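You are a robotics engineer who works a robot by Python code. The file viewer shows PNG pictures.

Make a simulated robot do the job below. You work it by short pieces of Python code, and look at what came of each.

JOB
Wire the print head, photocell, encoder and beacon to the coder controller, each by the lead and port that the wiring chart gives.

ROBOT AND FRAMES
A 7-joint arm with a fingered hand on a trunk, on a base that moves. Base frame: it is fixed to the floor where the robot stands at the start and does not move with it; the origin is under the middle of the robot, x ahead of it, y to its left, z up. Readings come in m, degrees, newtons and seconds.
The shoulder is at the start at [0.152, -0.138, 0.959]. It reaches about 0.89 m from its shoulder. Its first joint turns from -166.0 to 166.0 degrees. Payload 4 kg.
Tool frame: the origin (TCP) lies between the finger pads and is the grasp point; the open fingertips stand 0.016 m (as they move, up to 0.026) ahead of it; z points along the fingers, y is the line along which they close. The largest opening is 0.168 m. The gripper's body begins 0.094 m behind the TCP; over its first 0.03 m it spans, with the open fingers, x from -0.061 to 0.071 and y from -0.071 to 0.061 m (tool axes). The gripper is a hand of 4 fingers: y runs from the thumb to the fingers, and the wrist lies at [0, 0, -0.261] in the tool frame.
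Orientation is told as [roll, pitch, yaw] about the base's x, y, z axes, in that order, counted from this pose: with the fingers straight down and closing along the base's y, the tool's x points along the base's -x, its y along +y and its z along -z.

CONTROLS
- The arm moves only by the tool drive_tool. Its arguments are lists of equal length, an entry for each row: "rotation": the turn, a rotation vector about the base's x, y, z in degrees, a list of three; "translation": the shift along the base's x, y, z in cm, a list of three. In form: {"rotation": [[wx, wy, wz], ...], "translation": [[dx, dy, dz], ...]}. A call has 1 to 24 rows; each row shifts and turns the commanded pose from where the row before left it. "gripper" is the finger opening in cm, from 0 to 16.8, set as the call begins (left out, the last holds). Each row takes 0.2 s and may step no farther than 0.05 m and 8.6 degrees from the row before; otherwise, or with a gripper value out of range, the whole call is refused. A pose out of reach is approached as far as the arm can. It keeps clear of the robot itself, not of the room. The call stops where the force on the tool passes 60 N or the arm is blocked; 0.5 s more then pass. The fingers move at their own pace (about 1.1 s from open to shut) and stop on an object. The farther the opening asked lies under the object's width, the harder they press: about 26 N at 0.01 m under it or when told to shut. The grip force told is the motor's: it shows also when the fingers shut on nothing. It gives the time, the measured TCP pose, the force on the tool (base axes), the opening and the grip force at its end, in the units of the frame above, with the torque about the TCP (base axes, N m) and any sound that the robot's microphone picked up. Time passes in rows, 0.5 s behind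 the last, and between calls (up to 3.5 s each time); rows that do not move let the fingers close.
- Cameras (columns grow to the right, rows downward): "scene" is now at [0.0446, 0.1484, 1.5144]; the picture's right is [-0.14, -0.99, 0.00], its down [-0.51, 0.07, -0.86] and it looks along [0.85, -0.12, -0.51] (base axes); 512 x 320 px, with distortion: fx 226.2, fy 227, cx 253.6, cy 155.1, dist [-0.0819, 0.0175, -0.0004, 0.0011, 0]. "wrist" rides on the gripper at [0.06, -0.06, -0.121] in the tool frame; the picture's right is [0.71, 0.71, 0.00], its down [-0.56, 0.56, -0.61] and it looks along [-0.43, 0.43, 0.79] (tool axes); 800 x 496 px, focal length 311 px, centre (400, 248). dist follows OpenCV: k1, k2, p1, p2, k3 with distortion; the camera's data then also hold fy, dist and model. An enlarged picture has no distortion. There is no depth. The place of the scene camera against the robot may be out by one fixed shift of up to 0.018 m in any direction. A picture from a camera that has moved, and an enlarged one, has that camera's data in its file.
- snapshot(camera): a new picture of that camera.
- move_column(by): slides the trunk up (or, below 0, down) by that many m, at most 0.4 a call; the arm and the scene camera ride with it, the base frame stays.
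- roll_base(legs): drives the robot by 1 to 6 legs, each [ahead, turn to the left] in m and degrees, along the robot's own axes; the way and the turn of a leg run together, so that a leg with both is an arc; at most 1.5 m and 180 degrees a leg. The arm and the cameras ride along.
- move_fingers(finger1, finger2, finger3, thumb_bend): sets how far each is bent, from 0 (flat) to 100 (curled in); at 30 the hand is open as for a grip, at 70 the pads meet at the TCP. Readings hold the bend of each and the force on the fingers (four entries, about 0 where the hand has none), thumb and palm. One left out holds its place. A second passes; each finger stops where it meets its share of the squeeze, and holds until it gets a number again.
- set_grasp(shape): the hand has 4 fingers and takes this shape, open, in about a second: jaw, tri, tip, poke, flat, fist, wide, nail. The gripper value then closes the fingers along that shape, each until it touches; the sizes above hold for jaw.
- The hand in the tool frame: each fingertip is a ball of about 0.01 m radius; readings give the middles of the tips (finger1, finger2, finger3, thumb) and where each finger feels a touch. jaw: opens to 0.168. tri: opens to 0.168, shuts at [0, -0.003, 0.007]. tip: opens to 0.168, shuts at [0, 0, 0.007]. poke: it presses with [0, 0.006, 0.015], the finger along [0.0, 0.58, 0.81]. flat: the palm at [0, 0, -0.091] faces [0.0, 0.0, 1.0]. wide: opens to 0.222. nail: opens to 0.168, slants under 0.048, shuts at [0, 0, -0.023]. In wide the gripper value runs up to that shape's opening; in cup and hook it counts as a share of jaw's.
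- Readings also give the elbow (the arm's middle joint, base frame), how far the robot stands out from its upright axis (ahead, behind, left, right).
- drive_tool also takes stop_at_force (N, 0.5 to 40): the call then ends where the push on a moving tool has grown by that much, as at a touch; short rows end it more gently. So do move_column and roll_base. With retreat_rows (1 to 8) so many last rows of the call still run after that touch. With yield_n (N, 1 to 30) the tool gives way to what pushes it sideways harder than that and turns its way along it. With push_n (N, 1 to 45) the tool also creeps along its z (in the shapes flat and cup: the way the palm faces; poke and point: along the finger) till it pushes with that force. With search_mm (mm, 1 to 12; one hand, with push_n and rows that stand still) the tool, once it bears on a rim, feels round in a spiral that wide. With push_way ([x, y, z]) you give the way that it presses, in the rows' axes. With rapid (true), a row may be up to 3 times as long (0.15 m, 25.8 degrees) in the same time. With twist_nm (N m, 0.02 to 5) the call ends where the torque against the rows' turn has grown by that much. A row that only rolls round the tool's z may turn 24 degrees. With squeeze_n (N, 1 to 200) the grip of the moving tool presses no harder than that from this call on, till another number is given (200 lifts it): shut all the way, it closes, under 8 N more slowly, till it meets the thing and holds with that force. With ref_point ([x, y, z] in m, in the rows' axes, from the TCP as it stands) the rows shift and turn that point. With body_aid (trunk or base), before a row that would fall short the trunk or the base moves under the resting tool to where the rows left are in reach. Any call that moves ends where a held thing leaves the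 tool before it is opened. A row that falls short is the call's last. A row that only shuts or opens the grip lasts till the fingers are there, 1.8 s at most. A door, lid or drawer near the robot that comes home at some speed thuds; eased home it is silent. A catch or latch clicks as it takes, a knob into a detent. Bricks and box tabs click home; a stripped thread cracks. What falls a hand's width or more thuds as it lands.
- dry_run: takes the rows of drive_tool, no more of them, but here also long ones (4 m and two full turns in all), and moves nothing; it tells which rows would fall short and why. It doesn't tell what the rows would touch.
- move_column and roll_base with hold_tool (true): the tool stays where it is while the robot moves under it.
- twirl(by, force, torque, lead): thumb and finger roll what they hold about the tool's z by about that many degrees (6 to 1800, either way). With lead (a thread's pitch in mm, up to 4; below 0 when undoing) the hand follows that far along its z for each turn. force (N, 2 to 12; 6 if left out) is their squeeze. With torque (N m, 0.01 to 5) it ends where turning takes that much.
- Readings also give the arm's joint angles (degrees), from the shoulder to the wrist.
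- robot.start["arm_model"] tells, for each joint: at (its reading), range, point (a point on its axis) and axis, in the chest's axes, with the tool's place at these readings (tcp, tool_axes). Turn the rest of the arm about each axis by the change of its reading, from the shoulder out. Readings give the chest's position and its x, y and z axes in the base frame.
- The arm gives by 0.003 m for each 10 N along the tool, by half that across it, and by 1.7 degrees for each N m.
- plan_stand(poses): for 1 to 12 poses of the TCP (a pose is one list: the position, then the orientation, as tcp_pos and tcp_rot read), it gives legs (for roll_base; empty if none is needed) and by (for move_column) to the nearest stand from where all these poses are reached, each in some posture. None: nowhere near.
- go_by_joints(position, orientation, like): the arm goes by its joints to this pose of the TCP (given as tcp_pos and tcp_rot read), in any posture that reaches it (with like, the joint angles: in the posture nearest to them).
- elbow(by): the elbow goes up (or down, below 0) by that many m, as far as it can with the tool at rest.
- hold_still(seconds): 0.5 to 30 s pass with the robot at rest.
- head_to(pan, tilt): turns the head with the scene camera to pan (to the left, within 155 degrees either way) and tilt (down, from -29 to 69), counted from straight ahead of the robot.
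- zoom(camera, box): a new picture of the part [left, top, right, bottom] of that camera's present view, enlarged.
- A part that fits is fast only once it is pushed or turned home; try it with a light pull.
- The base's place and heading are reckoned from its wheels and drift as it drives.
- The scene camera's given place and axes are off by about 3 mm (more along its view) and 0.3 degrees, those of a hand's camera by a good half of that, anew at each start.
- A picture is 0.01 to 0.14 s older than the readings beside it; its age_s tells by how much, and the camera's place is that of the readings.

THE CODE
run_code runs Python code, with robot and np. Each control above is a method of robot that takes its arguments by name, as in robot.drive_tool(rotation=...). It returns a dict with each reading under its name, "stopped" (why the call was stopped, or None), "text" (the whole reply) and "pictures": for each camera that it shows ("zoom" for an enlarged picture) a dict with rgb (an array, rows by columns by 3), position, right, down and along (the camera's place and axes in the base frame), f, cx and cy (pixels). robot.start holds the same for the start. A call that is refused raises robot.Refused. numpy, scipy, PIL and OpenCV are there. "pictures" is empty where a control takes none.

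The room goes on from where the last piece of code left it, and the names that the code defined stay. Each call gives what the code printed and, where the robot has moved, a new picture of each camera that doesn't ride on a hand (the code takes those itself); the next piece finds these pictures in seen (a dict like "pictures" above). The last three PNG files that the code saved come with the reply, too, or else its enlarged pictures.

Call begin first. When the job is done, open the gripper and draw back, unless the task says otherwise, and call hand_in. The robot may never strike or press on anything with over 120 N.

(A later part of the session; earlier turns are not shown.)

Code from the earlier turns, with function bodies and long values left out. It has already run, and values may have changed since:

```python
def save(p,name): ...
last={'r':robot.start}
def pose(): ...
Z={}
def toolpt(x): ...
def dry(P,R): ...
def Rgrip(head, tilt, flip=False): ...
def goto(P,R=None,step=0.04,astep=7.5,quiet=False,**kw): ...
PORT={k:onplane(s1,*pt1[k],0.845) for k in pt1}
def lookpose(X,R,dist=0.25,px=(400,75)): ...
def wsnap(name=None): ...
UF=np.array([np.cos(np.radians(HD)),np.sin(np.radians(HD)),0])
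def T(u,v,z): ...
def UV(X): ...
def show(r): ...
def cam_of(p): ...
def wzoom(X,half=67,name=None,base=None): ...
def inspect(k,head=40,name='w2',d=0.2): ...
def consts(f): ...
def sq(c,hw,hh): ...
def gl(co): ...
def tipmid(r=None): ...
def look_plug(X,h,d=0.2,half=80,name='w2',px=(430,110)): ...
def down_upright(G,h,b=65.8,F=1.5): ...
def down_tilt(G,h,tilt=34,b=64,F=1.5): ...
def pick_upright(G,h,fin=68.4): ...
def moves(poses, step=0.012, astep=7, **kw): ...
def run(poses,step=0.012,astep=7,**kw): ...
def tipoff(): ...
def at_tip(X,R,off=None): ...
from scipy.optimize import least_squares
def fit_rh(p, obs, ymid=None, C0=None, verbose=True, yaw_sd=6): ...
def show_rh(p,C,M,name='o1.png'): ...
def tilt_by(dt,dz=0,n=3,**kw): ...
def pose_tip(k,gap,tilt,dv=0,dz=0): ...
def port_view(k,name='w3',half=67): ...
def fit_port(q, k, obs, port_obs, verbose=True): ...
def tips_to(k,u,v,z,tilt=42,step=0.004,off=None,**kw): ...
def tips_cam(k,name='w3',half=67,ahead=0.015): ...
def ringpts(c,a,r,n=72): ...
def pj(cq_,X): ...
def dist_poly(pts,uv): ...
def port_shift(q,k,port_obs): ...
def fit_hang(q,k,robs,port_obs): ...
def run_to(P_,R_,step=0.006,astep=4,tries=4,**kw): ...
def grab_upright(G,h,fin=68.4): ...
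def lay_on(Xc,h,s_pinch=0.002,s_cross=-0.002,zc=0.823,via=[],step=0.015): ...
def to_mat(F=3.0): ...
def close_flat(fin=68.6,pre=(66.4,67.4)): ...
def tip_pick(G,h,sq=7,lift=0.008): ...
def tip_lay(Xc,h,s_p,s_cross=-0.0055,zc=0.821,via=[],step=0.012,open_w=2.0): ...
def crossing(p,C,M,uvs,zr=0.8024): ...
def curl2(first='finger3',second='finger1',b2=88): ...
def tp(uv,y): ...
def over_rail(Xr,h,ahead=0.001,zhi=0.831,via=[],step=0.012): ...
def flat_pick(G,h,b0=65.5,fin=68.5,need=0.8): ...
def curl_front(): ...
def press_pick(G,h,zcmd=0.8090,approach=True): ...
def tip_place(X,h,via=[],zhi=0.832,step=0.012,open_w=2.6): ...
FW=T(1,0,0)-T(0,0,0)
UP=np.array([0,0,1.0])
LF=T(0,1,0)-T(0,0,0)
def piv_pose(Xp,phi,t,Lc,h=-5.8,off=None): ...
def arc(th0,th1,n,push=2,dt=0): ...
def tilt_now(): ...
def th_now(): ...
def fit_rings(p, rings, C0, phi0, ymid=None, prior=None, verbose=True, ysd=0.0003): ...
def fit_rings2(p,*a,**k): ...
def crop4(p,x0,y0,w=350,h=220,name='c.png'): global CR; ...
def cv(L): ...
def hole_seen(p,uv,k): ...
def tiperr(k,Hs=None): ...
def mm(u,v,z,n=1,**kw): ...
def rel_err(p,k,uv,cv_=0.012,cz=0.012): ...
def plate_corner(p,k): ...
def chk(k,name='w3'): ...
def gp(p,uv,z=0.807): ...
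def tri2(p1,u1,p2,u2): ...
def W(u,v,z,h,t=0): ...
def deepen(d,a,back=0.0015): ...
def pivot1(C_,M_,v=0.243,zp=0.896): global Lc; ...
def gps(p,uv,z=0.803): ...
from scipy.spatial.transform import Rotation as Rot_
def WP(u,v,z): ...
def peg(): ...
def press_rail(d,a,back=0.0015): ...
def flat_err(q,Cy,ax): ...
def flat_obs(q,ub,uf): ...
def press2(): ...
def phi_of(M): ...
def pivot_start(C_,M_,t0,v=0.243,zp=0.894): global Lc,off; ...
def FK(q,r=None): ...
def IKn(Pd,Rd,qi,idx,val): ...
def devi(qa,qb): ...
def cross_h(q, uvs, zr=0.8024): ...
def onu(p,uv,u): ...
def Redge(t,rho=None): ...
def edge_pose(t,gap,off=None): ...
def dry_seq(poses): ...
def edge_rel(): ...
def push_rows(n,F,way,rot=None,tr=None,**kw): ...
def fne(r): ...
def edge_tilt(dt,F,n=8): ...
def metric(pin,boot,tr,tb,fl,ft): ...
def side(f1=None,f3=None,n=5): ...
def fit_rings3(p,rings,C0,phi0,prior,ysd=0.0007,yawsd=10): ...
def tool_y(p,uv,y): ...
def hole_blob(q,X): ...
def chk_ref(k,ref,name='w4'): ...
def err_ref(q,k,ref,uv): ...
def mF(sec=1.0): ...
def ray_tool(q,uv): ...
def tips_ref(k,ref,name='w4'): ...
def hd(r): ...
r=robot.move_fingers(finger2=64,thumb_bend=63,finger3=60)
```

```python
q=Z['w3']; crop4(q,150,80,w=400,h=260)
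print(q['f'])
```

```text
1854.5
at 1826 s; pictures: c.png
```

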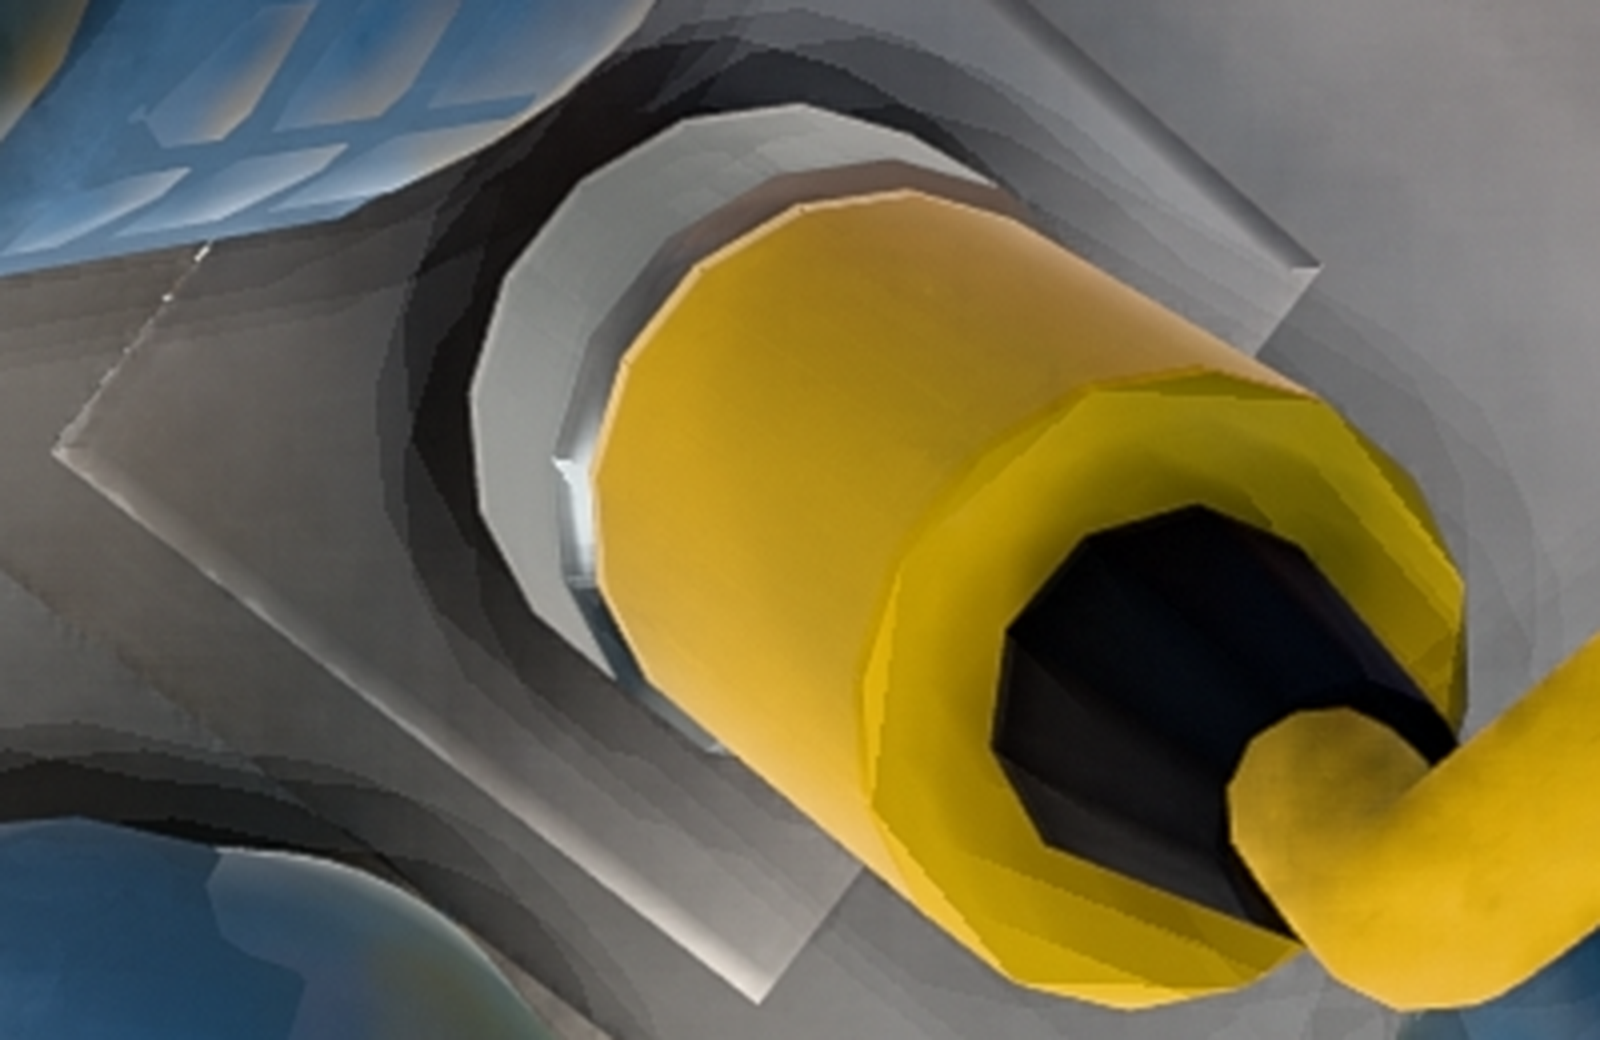

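```python
def fit_inport(q,k,corners,rings,free_r=True):
    c=cam_of(q); H=np.mean([hole_seen(q,uv,k) for uv in corners],0)
    print('plate centre shift',((H-PORT[k])@np.c_[LF,UP]*1e3).round(1),'diag',np.linalg.norm(hole_seen(q,corners[0],k)-hole_seen(q,corners[1],k)).round(4))
    tt=np.linspace(0,2*np.pi,73)
    def res(x):
        a=FW+LF*np.tan(np.radians(x[1]))+UP*np.tan(np.radians(x[2])); a/=np.linalg.norm(a)
        C=H+a*(x[0]*1e-3-0.027); b=np.cross(UP,a); b/=np.linalg.norm(b); cc=np.cross(a,b); out=[]
        for s,rad,uvs in rings:
            if rad is None: rad=x[3]*1e-3
            uv=pj(c,C+a*s+rad*(np.outer(np.cos(tt),b)+np.outer(np.sin(tt),cc)))
            for g in uvs:
                g=np.array(g,float); A,B=uv[:-1],uv[1:]; t=np.clip(((g-A)*(B-A)).sum(1)/((B-A)**2).sum(1),0,1)
                out.append(np.linalg.norm(A+(B-A)*t[:,None]-g,axis=1).min())
        return np.r_[out,(x[3]-7.5)*2]
    o=least_squares(res,[6,0,0,7.5]); print('depth %.1f yaw %.1f pitch %.1f nut r %.1f rms %.1f'%(*o.x,np.sqrt(np.mean(o.fun**2)))); return o.x
nut=cv([(800,103),(685,120),(578,183),(503,280),(470,395),(480,512),(530,607),(905,130)])
front=cv([(905,192),(803,207),(697,268),(625,365),(593,482),(602,595),(650,685)])
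rear=cv([(1205,370),(1090,385),(1315,398),(1412,470),(1467,588),(1465,715),(1238,985),(1130,1010),(1005,985),(915,910),(868,805),(858,680),(895,560)])
bb=cv([(1198,505),(1088,537),(1005,632),(990,745),(1045,845),(1300,548)])
x=fit_inport(q,'D',cv([(55,452),(1320,267)]),[(0.017,None,nut),(0.010,0.0068,front),(-0.010,0.007,rear),(-0.010,0.004,bb)])
```

```text
plate centre shift [ 0.4 -1. ] diag 0.0336
depth 4.4 yaw 1.0 pitch -4.0 nut r 7.6 rms 1.3
at 1826 s; pictures: none, as the robot has not moved
```

```python
r=mm(-10,2.8,3.8,5)
r=robot.move_fingers(finger2=67,thumb_bend=67); last['r']=r; show(r); hd(r)
tips_ref('D','E')
Z['w3']=wzoom(PORT['D']-0.03*UF,67,'w3')
```

```text
F uvz [-0.6  0.1 -0.1] gf 0.1 ff [0.0, 0.0, 0.0, 0.0, 0.0, 0.0] None []
 b 67.0 67.0 tips [0.0159, 0.0069] [-0.0162, 0.0066] ff 0.0 0.0 touch [] F [0.0, 0.7, 0.4] z 0.856
n 0 blob [409. 201.] 6886 shift [-0.4 -0.9] pinch vs hole [-41.    0.2   3. ]
at 1828 s; pictures: scene, w4.png, w3.png
```

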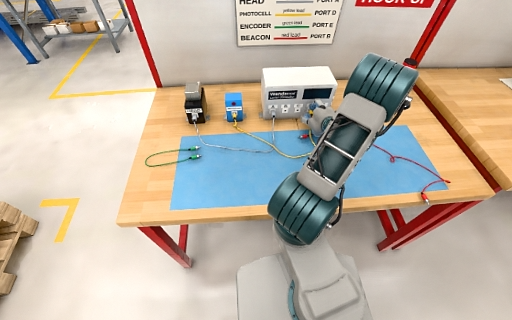

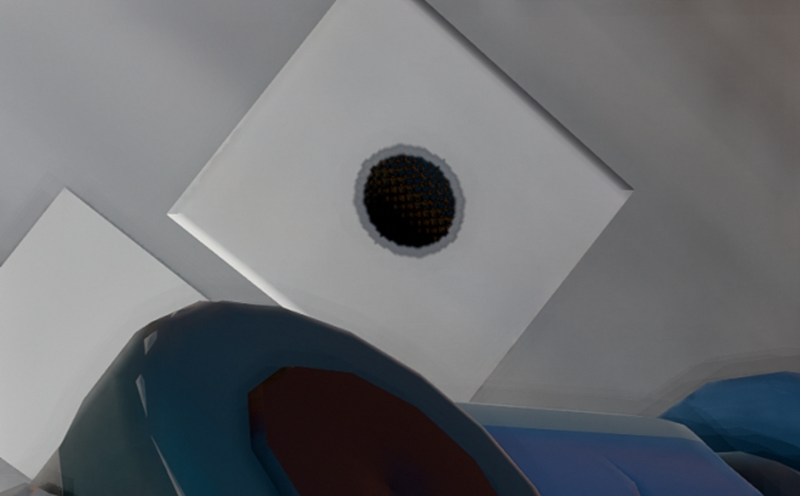

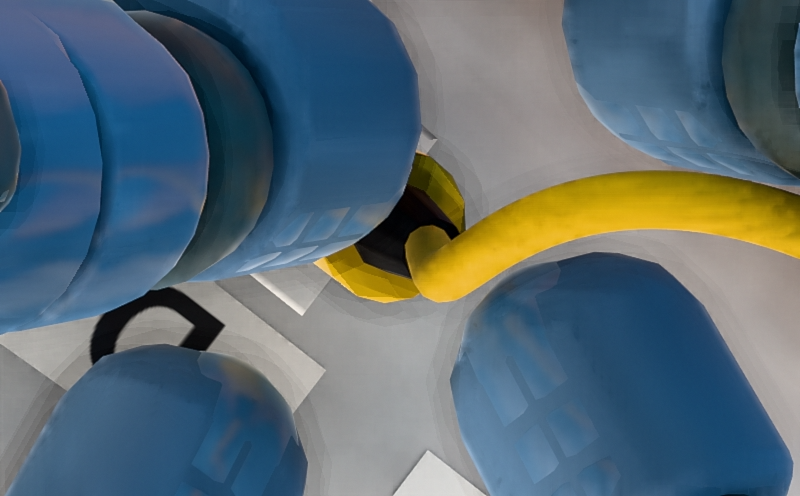

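```python
def normals(r=None):
    r=r or last['r']; R=pose()[1]; ft=np.array(r['fingertips'])
    for i,t in enumerate(r.get('touch') or []):
        if t: 
            j=[0,1,2,3][i] if i<4 else None
            if j is not None: print(' f',i,'contact from tip centre uvz',((R@(np.array(t)-ft[j]))@np.c_[FW,LF,UP]*1e3).round(1))
r=mm(1,0,-0.4,2)
r=robot.move_fingers(finger2=70.5,thumb_bend=70.5); last['r']=r; show(r); hd(r); print(r['touch']); normals()
tips_ref('D','E')
Z['w3']=wzoom(PORT['D']-0.03*UF,67,'w3')
```

```text
F uvz [0.6 0.9 1.4] gf 0.0 ff [0.0, 0.0, 0.0, 0.1, 0.1, 0.0] None []
 b 69.0 70.0 tips [0.0111, 0.0082] [-0.0099, 0.0067] ff 5.2 3.2 touch [[0.0002, 0.0032, 0.0082], [-0.0015, -0.0014, 0.0076]] F [-1.3, 0.6, -0.6] z 0.8537
[None, [0.0002, 0.0032, 0.0082], None, [-0.0015, -0.0014, 0.0076]]
 f 1 contact from tip centre uvz [ 0.2 -7.9 -0.2]
 f 3 contact from tip centre uvz [1.1 8.6 0.6]
n 2 blob [404. 206.] 6883 shift [-0.5 -0.3] pinch vs hole [-39.8   1.1   1.7]
at 1830 s; pictures: scene, w4.png, w3.png
```

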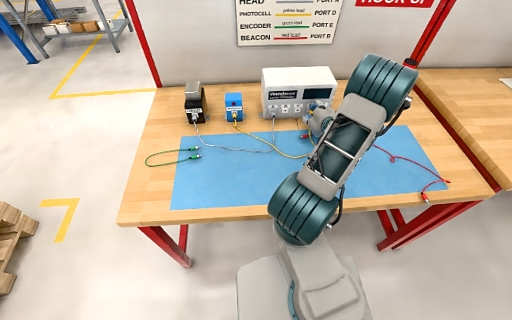

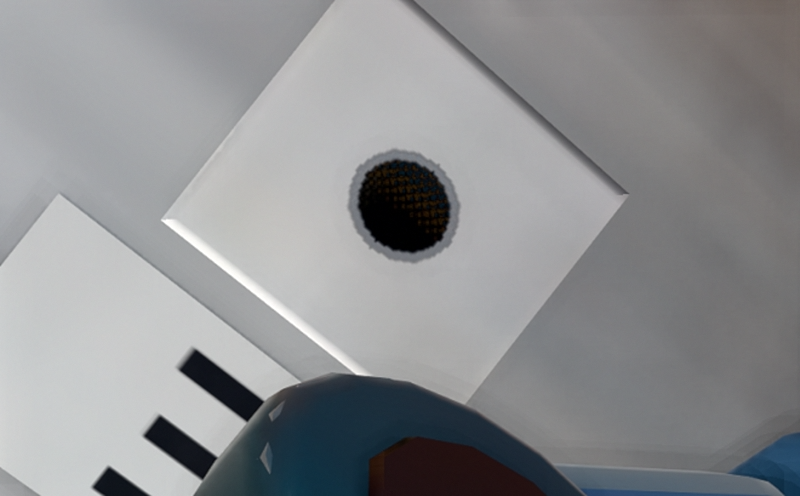

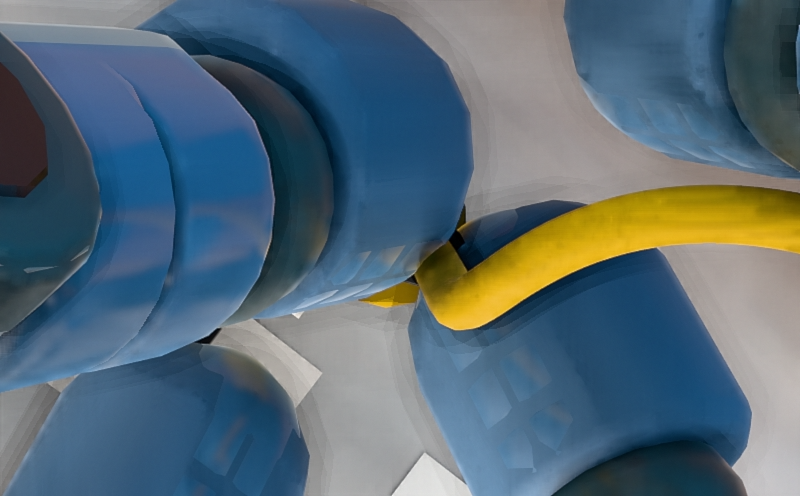

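```python
r=mm(4,-0.4,-0.5,6,stop_at_force=10); show(r); normals(); e=tips_ref('D','E')
r=mm(3,0,0,6,stop_at_force=10); show(r); normals(); e=tips_ref('D','E')
Z['w3']=wzoom(PORT['D']-0.03*UF,67,'w3')
```

```text
F uvz [-8.6 -0.1  0.4] gf 5.4 ff [0.0, 6.5, 0.0, 0.1, 4.4, 0.0] None []
 b 68.0 72.0 tips [0.0131, 0.0082] [-0.0077, 0.0054] ff 6.5 4.4 touch [[-0.0008, 0.0053, 0.0086], [-0.0015, -0.0009, 0.007]] F [-8.6, 0.8, 0.4] z 0.8554
 f 1 contact from tip centre uvz [ 1.  -7.8  0.2]
 f 3 contact from tip centre uvz [1.7 6.9 0.2]
n 2 blob [410. 217.] 7013 shift [0.3 0. ] pinch vs hole [-37.2   1.3   2.2]
F uvz [-8.9 -0.1  0.1] gf 6.7 ff [0.1, 4.2, 0.0, 0.1, 9.0, 0.1] None []
 b 70.0 70.0 tips [0.0089, 0.0056] [-0.0116, 0.0079] ff 4.2 9.0 touch [[-0.0006, 0.0038, 0.0093], [-0.0019, -0.0078, 0.0115]] F [-8.9, 0.8, 0.1] z 0.8561
 f 1 contact from tip centre uvz [ 3.9 -4.9 -1.1]
 f 3 contact from tip centre uvz [ 3.9  4.  -0.3]
n 2 blob [401. 211.] 7075 shift [-0.4  0.1] pinch vs hole [-32.5  -3.2   1.1]
at 1833 s; pictures: scene, w4.png, w3.png
```

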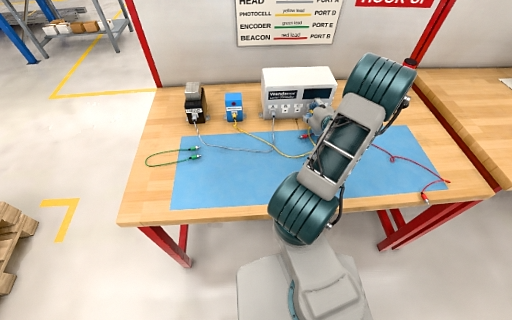

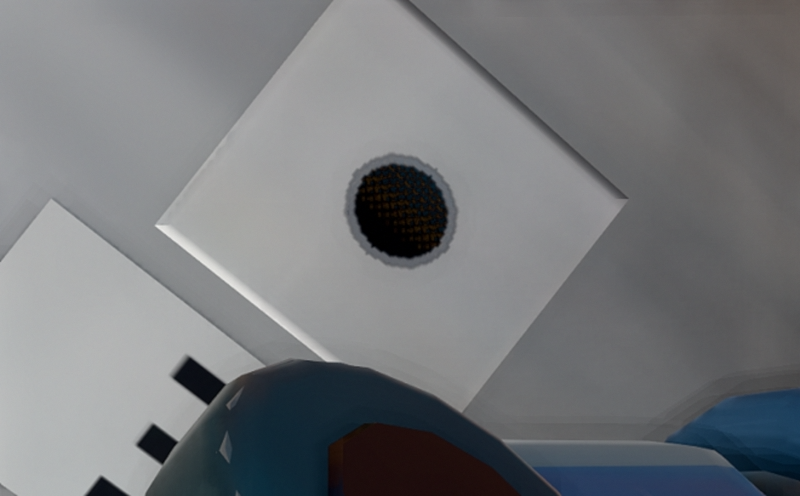

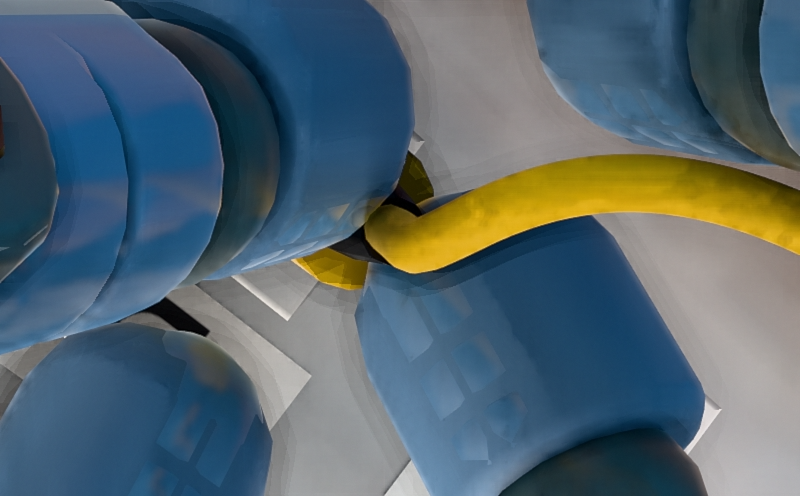

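```python
r=mm(0,1.2,-0.6,3,squeeze_n=40); show(r); normals(); e=tips_ref('D','E')
r=mm(3,0,0,6,stop_at_force=10); show(r); normals(); e=tips_ref('D','E')
Z['w3']=wzoom(PORT['D']-0.03*UF,67,'w3')
```

```text
F uvz [-6.7 -0.8  0.5] gf 7.7 ff [0.1, 7.4, 0.0, 0.0, 7.4, 0.0] None []
 b 68.0 72.0 tips [0.0131, 0.0076] [-0.0067, 0.005] ff 7.4 7.4 touch [[-0.0021, 0.0063, 0.0109], [-0.0018, -0.0036, 0.0094]] F [-6.7, -0.1, 0.5] z 0.8545
 f 1 contact from tip centre uvz [ 4.4 -6.6  0.3]
 f 3 contact from tip centre uvz [ 4.8  3.3 -0.4]
n 2 blob [418. 220.] 7307 shift [ 0.9 -0.2] pinch vs hole [-31.8   1.7   1. ]
F uvz [-6.  -3.3  0.7] gf 6.3 ff [0.1, 3.0, 0.1, 0.1, 9.8, 0.1] None ['heard: snap']
 b 64.0 74.0 tips [0.0206, 0.0111] [-0.0035, 0.0027] ff 3.0 9.8 touch [[-0.0017, 0.0129, 0.0125], [-0.0034, -0.0009, 0.0101]] F [-6.3, -2.7, 0.7] z 0.855
 f 1 contact from tip centre uvz [ 2.4 -7.6  0.7]
 f 3 contact from tip centre uvz [ 8.   2.9 -1. ]
n 2 blob [416. 219.] 7354 shift [ 0.7 -0.2] pinch vs hole [-29.2   4.7   0.9]
at 1837 s; pictures: scene, w4.png, w3.png
```

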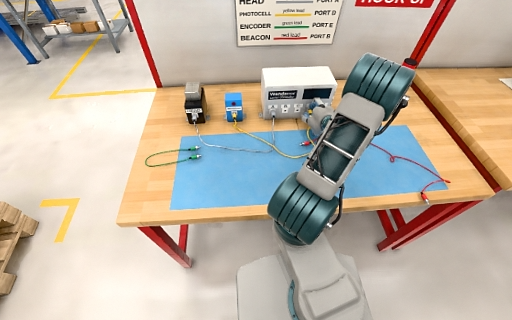

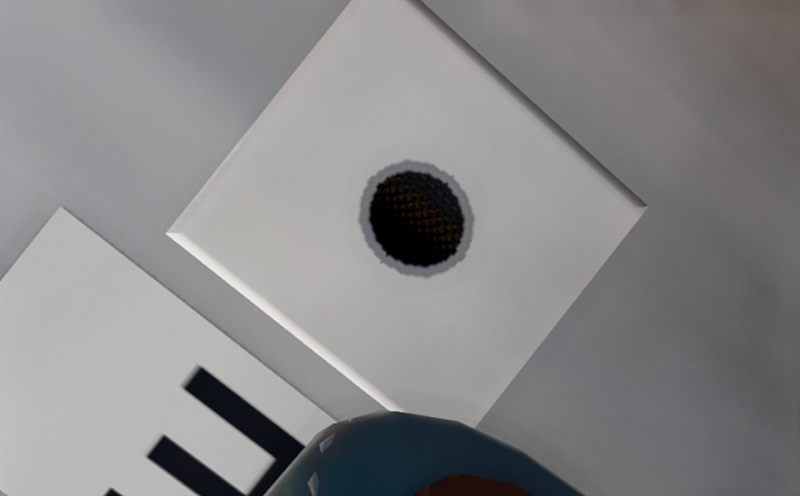

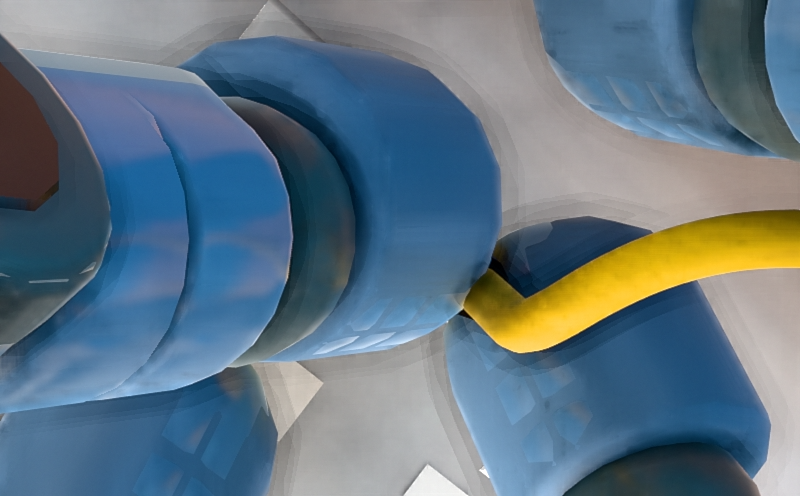

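```python
r=robot.move_fingers(finger2=61,thumb_bend=61); last['r']=r; show(r); hd(r)
Z['w3']=wzoom(PORT['D']-0.02*UF,67,'w3')
```

```text
b 59.0 60.0 tips [0.0295, 0.0101] [-0.0287, 0.0066] ff 0.0 0.0 touch [] F [-1.4, 0.6, -0.1] z 0.8549
at 1838 s; pictures: scene, w3.png
```

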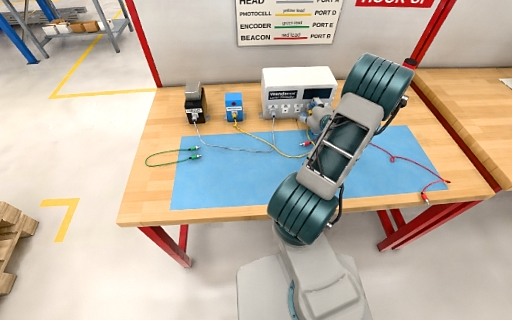

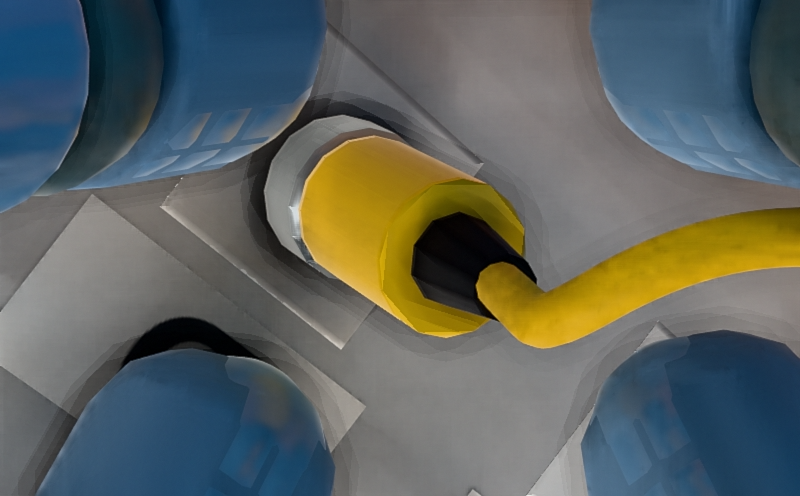

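```python
q=Z['w3']; crop4(q,150,90,w=400,h=270)
```

```text
at 1838 s; pictures: c.png
```

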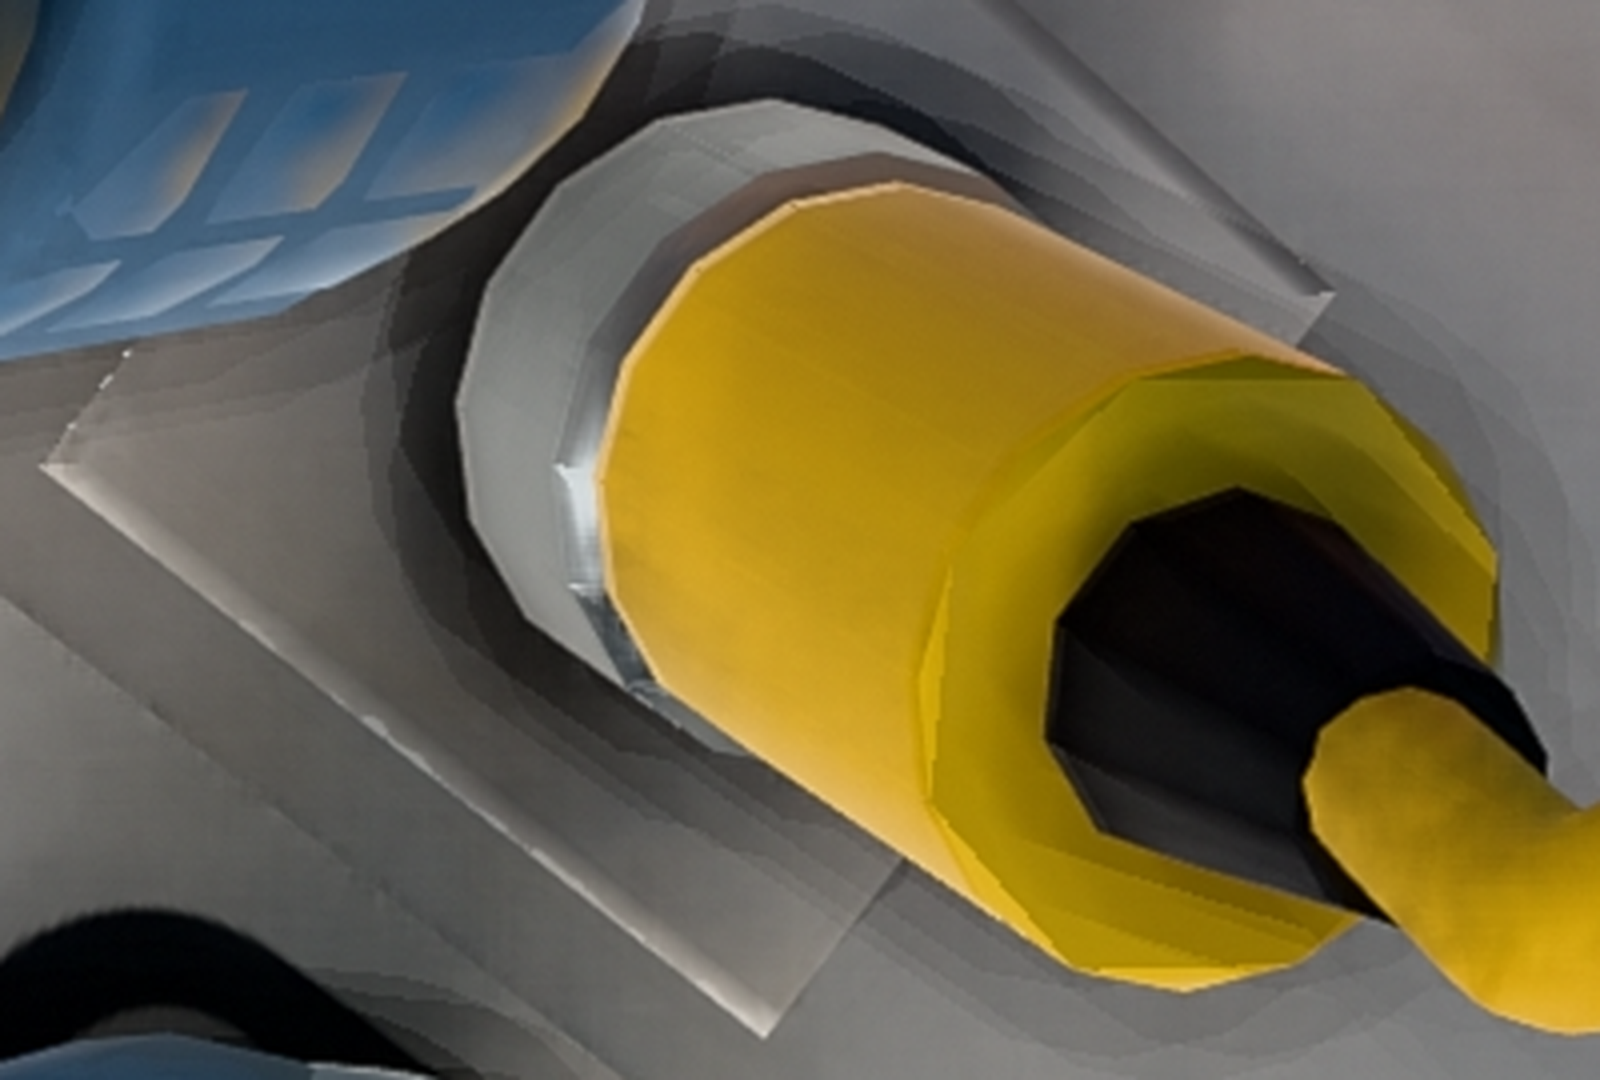

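```python
nut=cv([(770,98),(655,118),(555,185),(485,290),(457,410),(470,522),(525,615),(878,122)])
front=cv([(897,182),(795,203),(695,265),(625,365),(597,482),(608,595),(660,683)])
rear=cv([(1243,355),(1135,378),(1355,378),(1447,445),(1497,555),(1495,665),(1295,965),(1185,992),(1072,968),(980,900),(925,797),(915,675),(948,555)])
bb=cv([(1238,488),(1133,522),(1055,622),(1045,735),(1098,832),(1340,527)])
x=fit_inport(q,'D',cv([(42,466),(1333,294)]),[(0.017,None,nut),(0.010,0.0068,front),(-0.010,0.007,rear),(-0.010,0.004,bb)])
```

```text
plate centre shift [ 0.8 -0.2] diag 0.0338
depth 6.9 yaw -3.2 pitch -2.0 nut r 7.6 rms 1.2
at 1838 s; pictures: none, as the robot has not moved
```

```python
mm(-45,0,3,5); mm(-30,0,50,4)
r=robot.move_fingers(finger1=30,finger2=30,finger3=30,thumb_bend=30); last['r']=r; hd(r)
Z['w2']=inspect('D')
```

```text
F uvz [0.5 1.  0.3] gf 0.1 ff [0.1, 0.0, 0.0, 0.1, 0.0, 0.1] None []
F uvz [ 0.4  0.2 -0.1] gf 0.0 ff [0.1, 0.0, 0.1, 0.0, 0.0, 0.1] None []
!! MISS 0.023 6.0 ['joint angles: [2.3, 53.9, 39.4, 95.4, -66.0, 28.7, -141.5]', "joints allow a turn about the tool's z of: [310.0, -50.0]"]
at 1845 s; pictures: scene, w2.png
```

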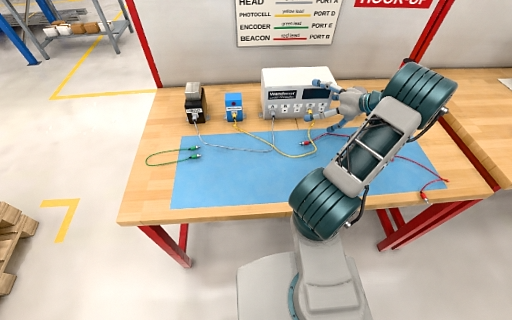

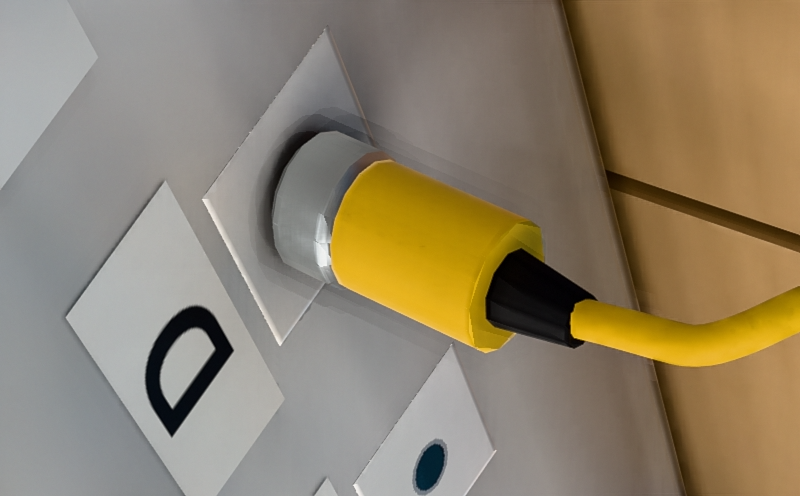

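```python
q=Z['w2']
nut=[(333,131),(318,133),(301,147),(285,171),(274,200),(272,229),(276,250),(287,264)]
front=[(385,160),(374,162),(358,177),(344,200),(334,228),(331,255),(333,274)]
rear=[(535,224),(522,223),(542,238),(508,232),(489,256),(475,285),(469,315),(473,342),(485,352),(500,348)]
x=fit_inport(q,'D',[(327,27),(280,346)],[(0.017,None,nut),(0.010,0.0068,front),(-0.010,0.007,rear)])
s=robot.zoom(camera='scene',box=[130,120,300,226])
print(s['pictures'].keys())
```

```text
plate centre shift [ 2.2 -0.7] diag 0.034
depth 7.3 yaw -2.2 pitch -2.2 nut r 7.9 rms 2.2
dict_keys(['zoom'])
at 1845 s; pictures: 2883_zoom.png
```

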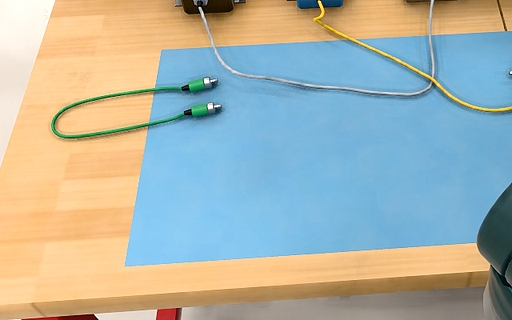

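```python
P_,R_=pose()
goto(P_+np.array([-0.05,0.03,0.06]),R_,step=0.02,quiet=True)
R=Rgrip(40,55); Pp=lookpose(PORT['P']-UF*0.01,R,0.2,(420,100)); print(UV(Pp),UV(pose()[0]))
print(dry(Pp+np.array([-0.04,0,0.04]),R))
```

```text
!! MISS 0.0216 6.7 ['joint angles: [2.1, 57.1, 28.0, 102.4, -74.4, 34.5, -139.5]', "joints allow a turn about the tool's z of: [310.0, -40.0]"]
[-0.05265935  0.24758589  0.92325944] [-0.10596942 -0.04086955  0.9812    ]
every row is in reach
at 1846 s; pictures: scene
```

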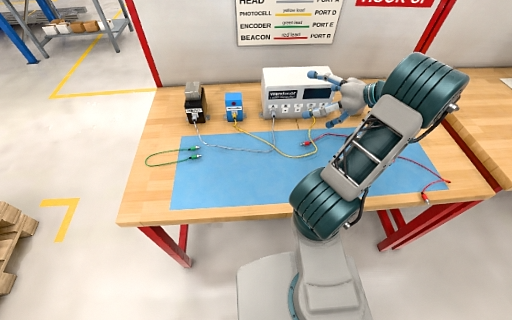

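```python
print(last['r']['text'])
r=robot.hold_still(seconds=1); last['r']=r; print(r['text'])
print(P_+np.array([-0.05,0.03,0.06]), Rot_.from_matrix(R_@pose()[1].T).as_rotvec()*57.3)
```

```text
t: 1846.1
tcp_pos: [0.8051, -0.1901, 0.9812]
tcp_rot: [0.2, -55.0, 39.9]
force: [-0.1, 0.6, -0.2]
moment: [0.0, -0.02, 0.0]
gripper_width: 0.119
grip_force: 0.1
shape: fingers
bend: [30.0, 30.0, 30.0, 32.0]
finger forces: [0.0, 0.0, 0.0, 0.1, 0.0, 0.1]
fingertips: [[0.0939, -0.0001, 0.0071], [0.0001, 0.0924, 0.0073], [-0.0937, 0.0002, 0.007], [-0.0001, -0.0959, 0.0041]]
joint angles: [2.1, 57.1, 28.0, 102.4, -74.4, 34.5, -139.5]
elbow: [0.4867, -0.1786, 1.2529]
joints allow a turn about the tool's z of: [310.0, -40.0]
trunk travel left (down, up): [-0.524, 0.066]
robot x, y, heading: [0.198, -0.0156, -4.5]
stands out: [0.707, 0.26, 0.267, 0.359]
chest position: [0.1955, -0.0167, 1.0395]
chest axes: [[0.9966, -0.0818, -0.0002], [0.0818, 0.9966, 0.0001], [0.0002, -0.0001, 1.0]]
head pan, tilt: [-5.1, 52.1]
t: 1847.1
tcp_pos: [0.8049, -0.1884, 0.9815]
tcp_rot: [0.2, -55.0, 39.9]
force: [0.6, 0.8, 0.7]
mean force: [-0.19, 0.15, -0.04]
moment: [-0.01, -0.01, 0.02]
gripper_width: 0.119
grip_force: 0.0
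shape: fingers
bend: [30.0, 30.0, 30.0, 32.0]
finger forces: [0.0, 0.0, 0.1, 0.1, 0.0, 0.1]
fingertips: [[0.0939, -0.0001, 0.0071], [0.0001, 0.0924, 0.0073], [-0.0937, 0.0002, 0.007], [-0.0001, -0.0959, 0.0041]]
joint angles: [2.0, 57.0, 27.8, 102.4, -74.4, 34.4, -139.4]
elbow: [0.488, -0.1786, 1.2531]
trunk travel left (down, up): [-0.524, 0.066]
robot x, y, heading: [0.198, -0.0156, -4.5]
stands out: [0.707, 0.26, 0.267, 0.357]
chest position: [0.1953, -0.0166, 1.0395]
chest axes: [[0.9966, -0.0823, 0.0], [0.0823, 0.9966, 0.0], [0.0, 0.0, 1.0]]
head pan, tilt: [-5.1, 52.1]
[ 0.7854 -0.1986  0.9839] [ 0.24111129  1.65538238 -6.47367067]
at 1847 s; pictures: scene
```

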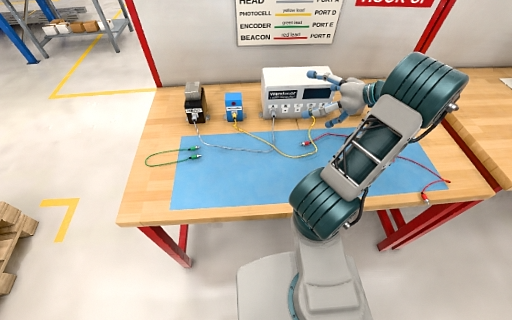

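```python
goto(T(-0.13,0.10,0.985),R,step=0.03,quiet=True)
goto(Pp+np.array([-0.04,0,0.03]),R,step=0.03,quiet=True)
last['r']=robot.hold_still(seconds=0.5)
print(UV(pose()[0]),last['r']['tcp_rot'],last['r']['joint angles'])
for t in last['r']['fingertips']: print(UV(toolpt(t)).round(3))
w=wsnap('w1'); Z['w2']=wzoom(PORT['P']-UF*0.015,67,'w2',w)
```

```text
[-0.09298112  0.24483308  0.9542    ] [0.0, -54.9, 39.9] [-30.8, 56.5, 14.6, 126.8, -51.2, 8.3, -138.0]
[-0.127  0.21   0.873]
[-0.155  0.314  0.95 ]
[-0.051  0.288  1.027]
[-0.022  0.18   0.952]
at 1851 s; pictures: scene, w1.png, w2.png
```

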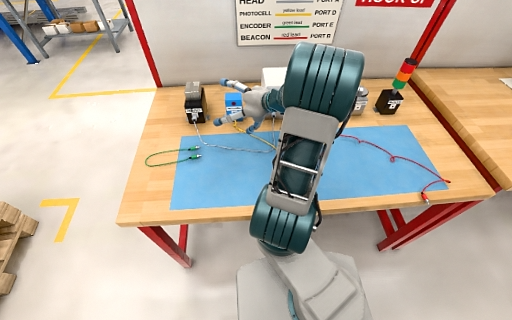

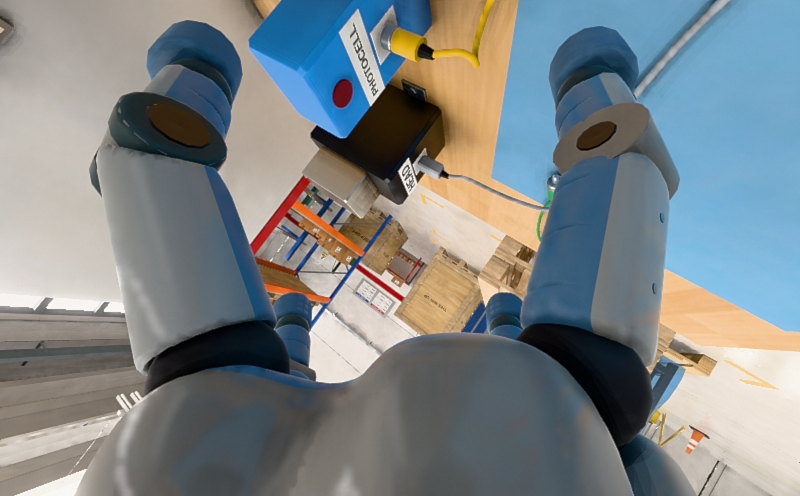

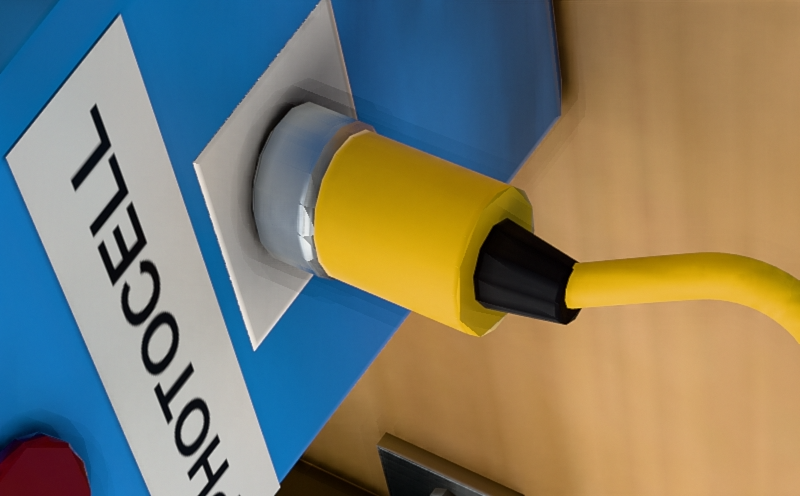

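```python
q=Z['w2']
nut=[(309,102),(293,108),(273,129),(259,157),(253,189),(254,220),(261,243),(274,258)]
front=[(366,130),(352,135),(335,153),(321,181),(315,215),(315,245),(321,267),(330,277)]
rear=[(512,185),(524,191),(532,208),(497,195),(478,218),(464,252),(459,288),(461,318),(470,334),(482,336)]
x=fit_inport(q,'P',[(327,-5),(254,350)],[(0.017,None,nut),(0.010,0.0068,front),(-0.010,0.007,rear)])
```

```text
plate centre shift [-0.1  0.1] diag 0.0335
depth 8.1 yaw 1.8 pitch -0.4 nut r 7.8 rms 2.1
at 1851 s; pictures: none, as the robot has not moved
```

```python
goto(T(-0.22,0.25,0.97),Rgrip(-20,15),step=0.03,quiet=True); last['r']=robot.hold_still(seconds=0.5); print(UV(pose()[0]),last['r']['tcp_rot'],last['r']['joint angles'])
for b in [0,80,90,100]:
    for i in range(3):
        r=robot.move_fingers(finger1=b); last['r']=r
        if abs(r['bend'][0]-b)<=1: break
    print(b,r['bend'],r['fingertips'][0],r['finger forces'])
wsnap('w1')
s=robot.zoom(camera='scene',box=[170,90,330,190]); save(s['pictures']['zoom'],'s1.png')
```

```text
[-0.22017567  0.25052831  0.9699    ] [0.2, -15.0, -20.1] [-61.9, 52.0, -0.2, 113.5, 10.1, 52.5, -73.7]
0 [1.0, 30.0, 30.0, 32.0] [0.1262, -0.0002, -0.0145] [0.1, 0.1, 0.1, 0.0, 0.2, 0.1]
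80 [78.0, 30.0, 30.0, 32.0] [-0.0044, 0.0, -0.0076] [0.0, 0.1, 0.0, 0.0, 0.1, 0.1]
90 [89.0, 30.0, 30.0, 32.0] [-0.0196, -0.0001, -0.0284] [0.0, 0.0, 0.0, 0.1, 0.2, 0.0]
100 [99.0, 30.0, 30.0, 32.0] [-0.0243, 0.0004, -0.0497] [0.0, 0.1, 0.1, 0.1, 0.0, 0.1]
at 1862 s; pictures: scene, w1.png, s1.png
```

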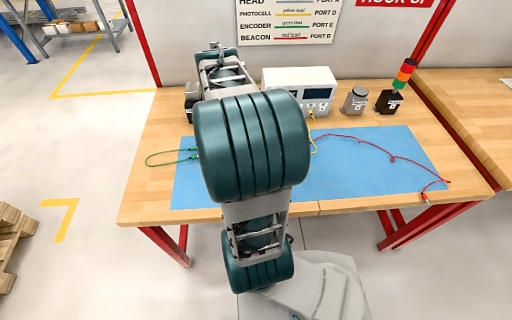

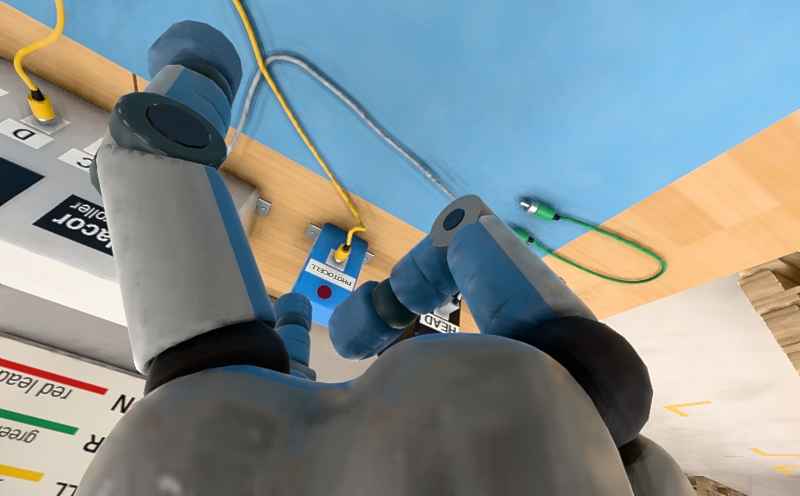

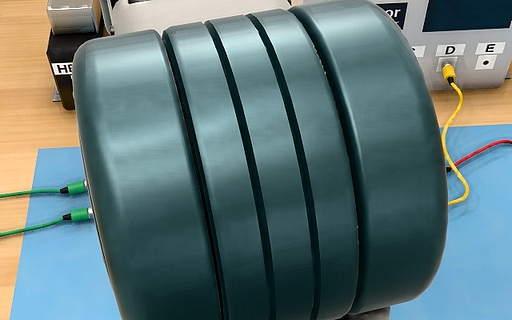

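```python
r=robot.set_grasp(shape='tip'); last['r']=r
r=robot.drive_tool(rotation=[[0,0,0]]*3,translation=[[0,0,0]]*3,gripper=2.4,squeeze_n=7); last['r']=r; print(r['bend'],r['fingertips'])
Xg=T(-0.17,0.42,0.807)
Rl=Rgrip(-85,0); Pl=lookpose(Xg,Rl,0.22,(430,110)); print(UV(Pl),dry(Pl,Rl))
```

```text
[6.0, 66.0, 7.0, 64.0] [[0.1227, -0.0011, -0.0112], [-0.0001, 0.0181, 0.006], [-0.1205, 0.0011, -0.0097], [-0.0002, -0.0199, 0.0053]]
[-0.15452242  0.38603172  0.89866162] every row is in reach
at 1866 s; pictures: scene
```

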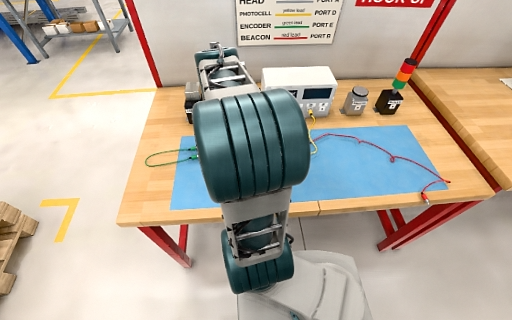

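```python
goto(T(-0.20,0.35,0.95),Rgrip(-70,0),step=0.03,quiet=True)
Z['w2']=look_plug(Xg,-85,d=0.22,half=80); last['r']=robot.hold_still(seconds=0.5); print(last['r']['joint angles'])
```

```text
[-58.3, 38.1, 35.7, 75.7, -0.7, 68.5, 11.3]
at 1870 s; pictures: scene, w1.png, w2.png
```

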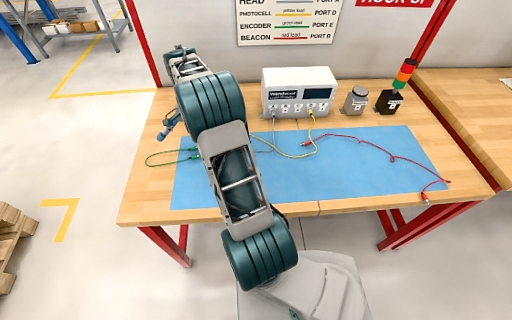

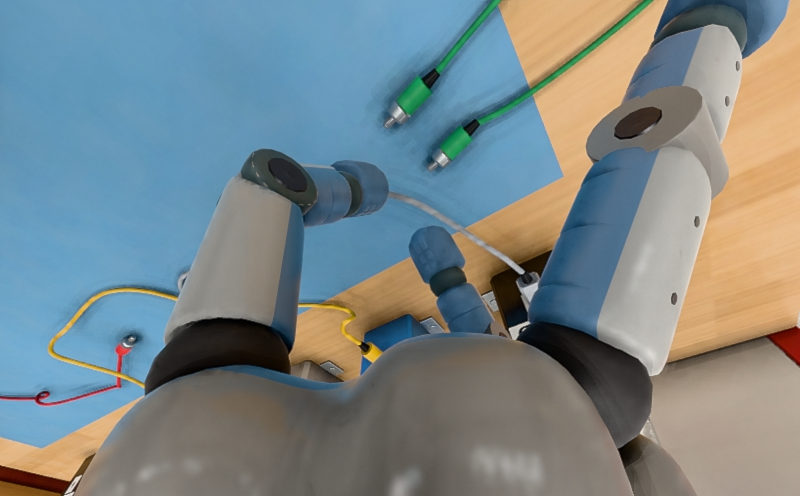

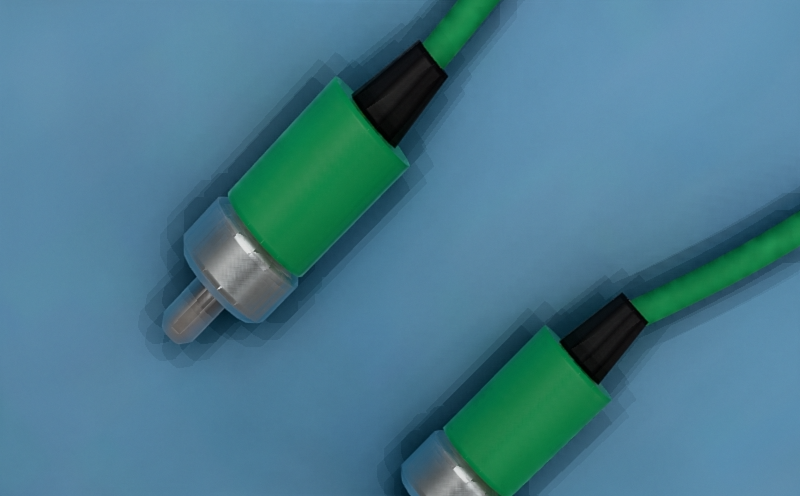

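```python
q=Z['w2']; w=Z['w1']
Cg,ag,e=flat_obs(q,(433,55),(264,237)); print(UV(Cg), UV(gp(q,(172,340)))-UV(Cg))
hg=np.degrees(np.arctan2(ag[1],ag[0]))
print('g2',UV(gp(q,(636,308))),UV(gp(w,(432,168))))
print('grey',[UV(gp(w,uv,0.802)).round(3) for uv in [(390,196),(420,204),(450,222)]])
print('yellow',[UV(gp(w,uv,0.802)).round(3) for uv in [(175,297),(130,290),(95,298),(70,325),(50,352),(100,368),(140,383)]])
print('red',[UV(gp(w,uv,0.804)).round(3) for uv in [(130,340),(120,352),(120,385),(42,397),(0,398)]])
s=robot.zoom(camera='scene',box=[260,100,470,230]); S1=s['pictures']['zoom']; S1['scene']=True; save(S1,'s1.png')
```

```text
L 29.5 head -84.5
tips at s 35.0 lat 20.0 z 0.8938
[-0.18076752  0.41475622  0.807     ] [ 0.0057878  -0.02732615  0.        ]
g2 [-0.14301808  0.44173135  0.807     ] [-0.13188925  0.39898606  0.807     ]
grey [array([-0.128,  0.358,  0.802]), array([-0.108,  0.374,  0.802]), array([-0.079,  0.386,  0.802])]
yellow [array([-0.158,  0.104,  0.802]), array([-0.19 ,  0.076,  0.802]), array([-0.204,  0.034,  0.802]), array([-0.199, -0.036,  0.802]), array([-0.189, -0.115,  0.802]), array([-0.136, -0.103,  0.802]), array([-0.086, -0.098,  0.802])]
red [array([-0.146, -0.005,  0.804]), array([-0.14 , -0.04 ,  0.804]), array([-0.1  , -0.121,  0.804]), array([-0.146, -0.248,  0.804]), array([-0.18 , -0.302,  0.804])]
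at 1870 s; pictures: s1.png
```

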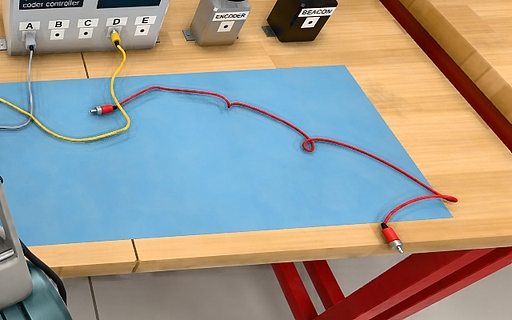

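```python
G=Cg-ag*0.004
ok=tip_pick(G,hg,4); print(ok)
Z['w3']=wzoom(tipmid(),67,'w3')
```

```text
t 1872.5 pos [0.7752, 0.2769, 0.8233] rot [0.1, 0.2, -84.7] F [-0.3, 0.1, -0.6] M [0.01, 0.01, 0.02] w 0.024 gf 0.1 stop None
t 1874.5 pos [0.7766, 0.275, 0.8185] rot [0.1, 0.3, -84.7] F [0.3, -0.2, 1.5] M [-0.04, 0.03, 0.0] w 0.0243 gf 0.1 stop stopped in row 7: the force on the tool changed by as much as was asked; the commanded pose now lies on the row's line, as far along as the tool got
tips [0.7766 0.2748 0.8122] err [-0.  1.]
 b 67.0 68.0 tips [0.0153, 0.0063] [-0.0122, 0.0078] ff 4.2 6.5 touch [[-0.0001, 0.0078, 0.009], [-0.001, -0.0078, 0.0117]] F [-1.3, -0.7, 2.5] z 0.8183
[0.77794873 0.27521859 0.81125293]
t 1877.6 pos [0.7766, 0.2764, 0.8241] rot [0.2, 0.3, -84.7] F [0.4, 0.4, -0.3] M [0.01, -0.02, -0.01] w 0.0093 gf 3.9 stop None
 b 67.0 69.0 tips [0.0153, 0.0063] [-0.0122, 0.0078] ff 3.8 3.7 touch [[-0.0005, 0.0079, 0.0088], [0.0007, -0.0046, 0.0089]] F [0.4, 0.4, -0.3] z 0.8241
True
at 1879 s; pictures: scene, w3.png
```

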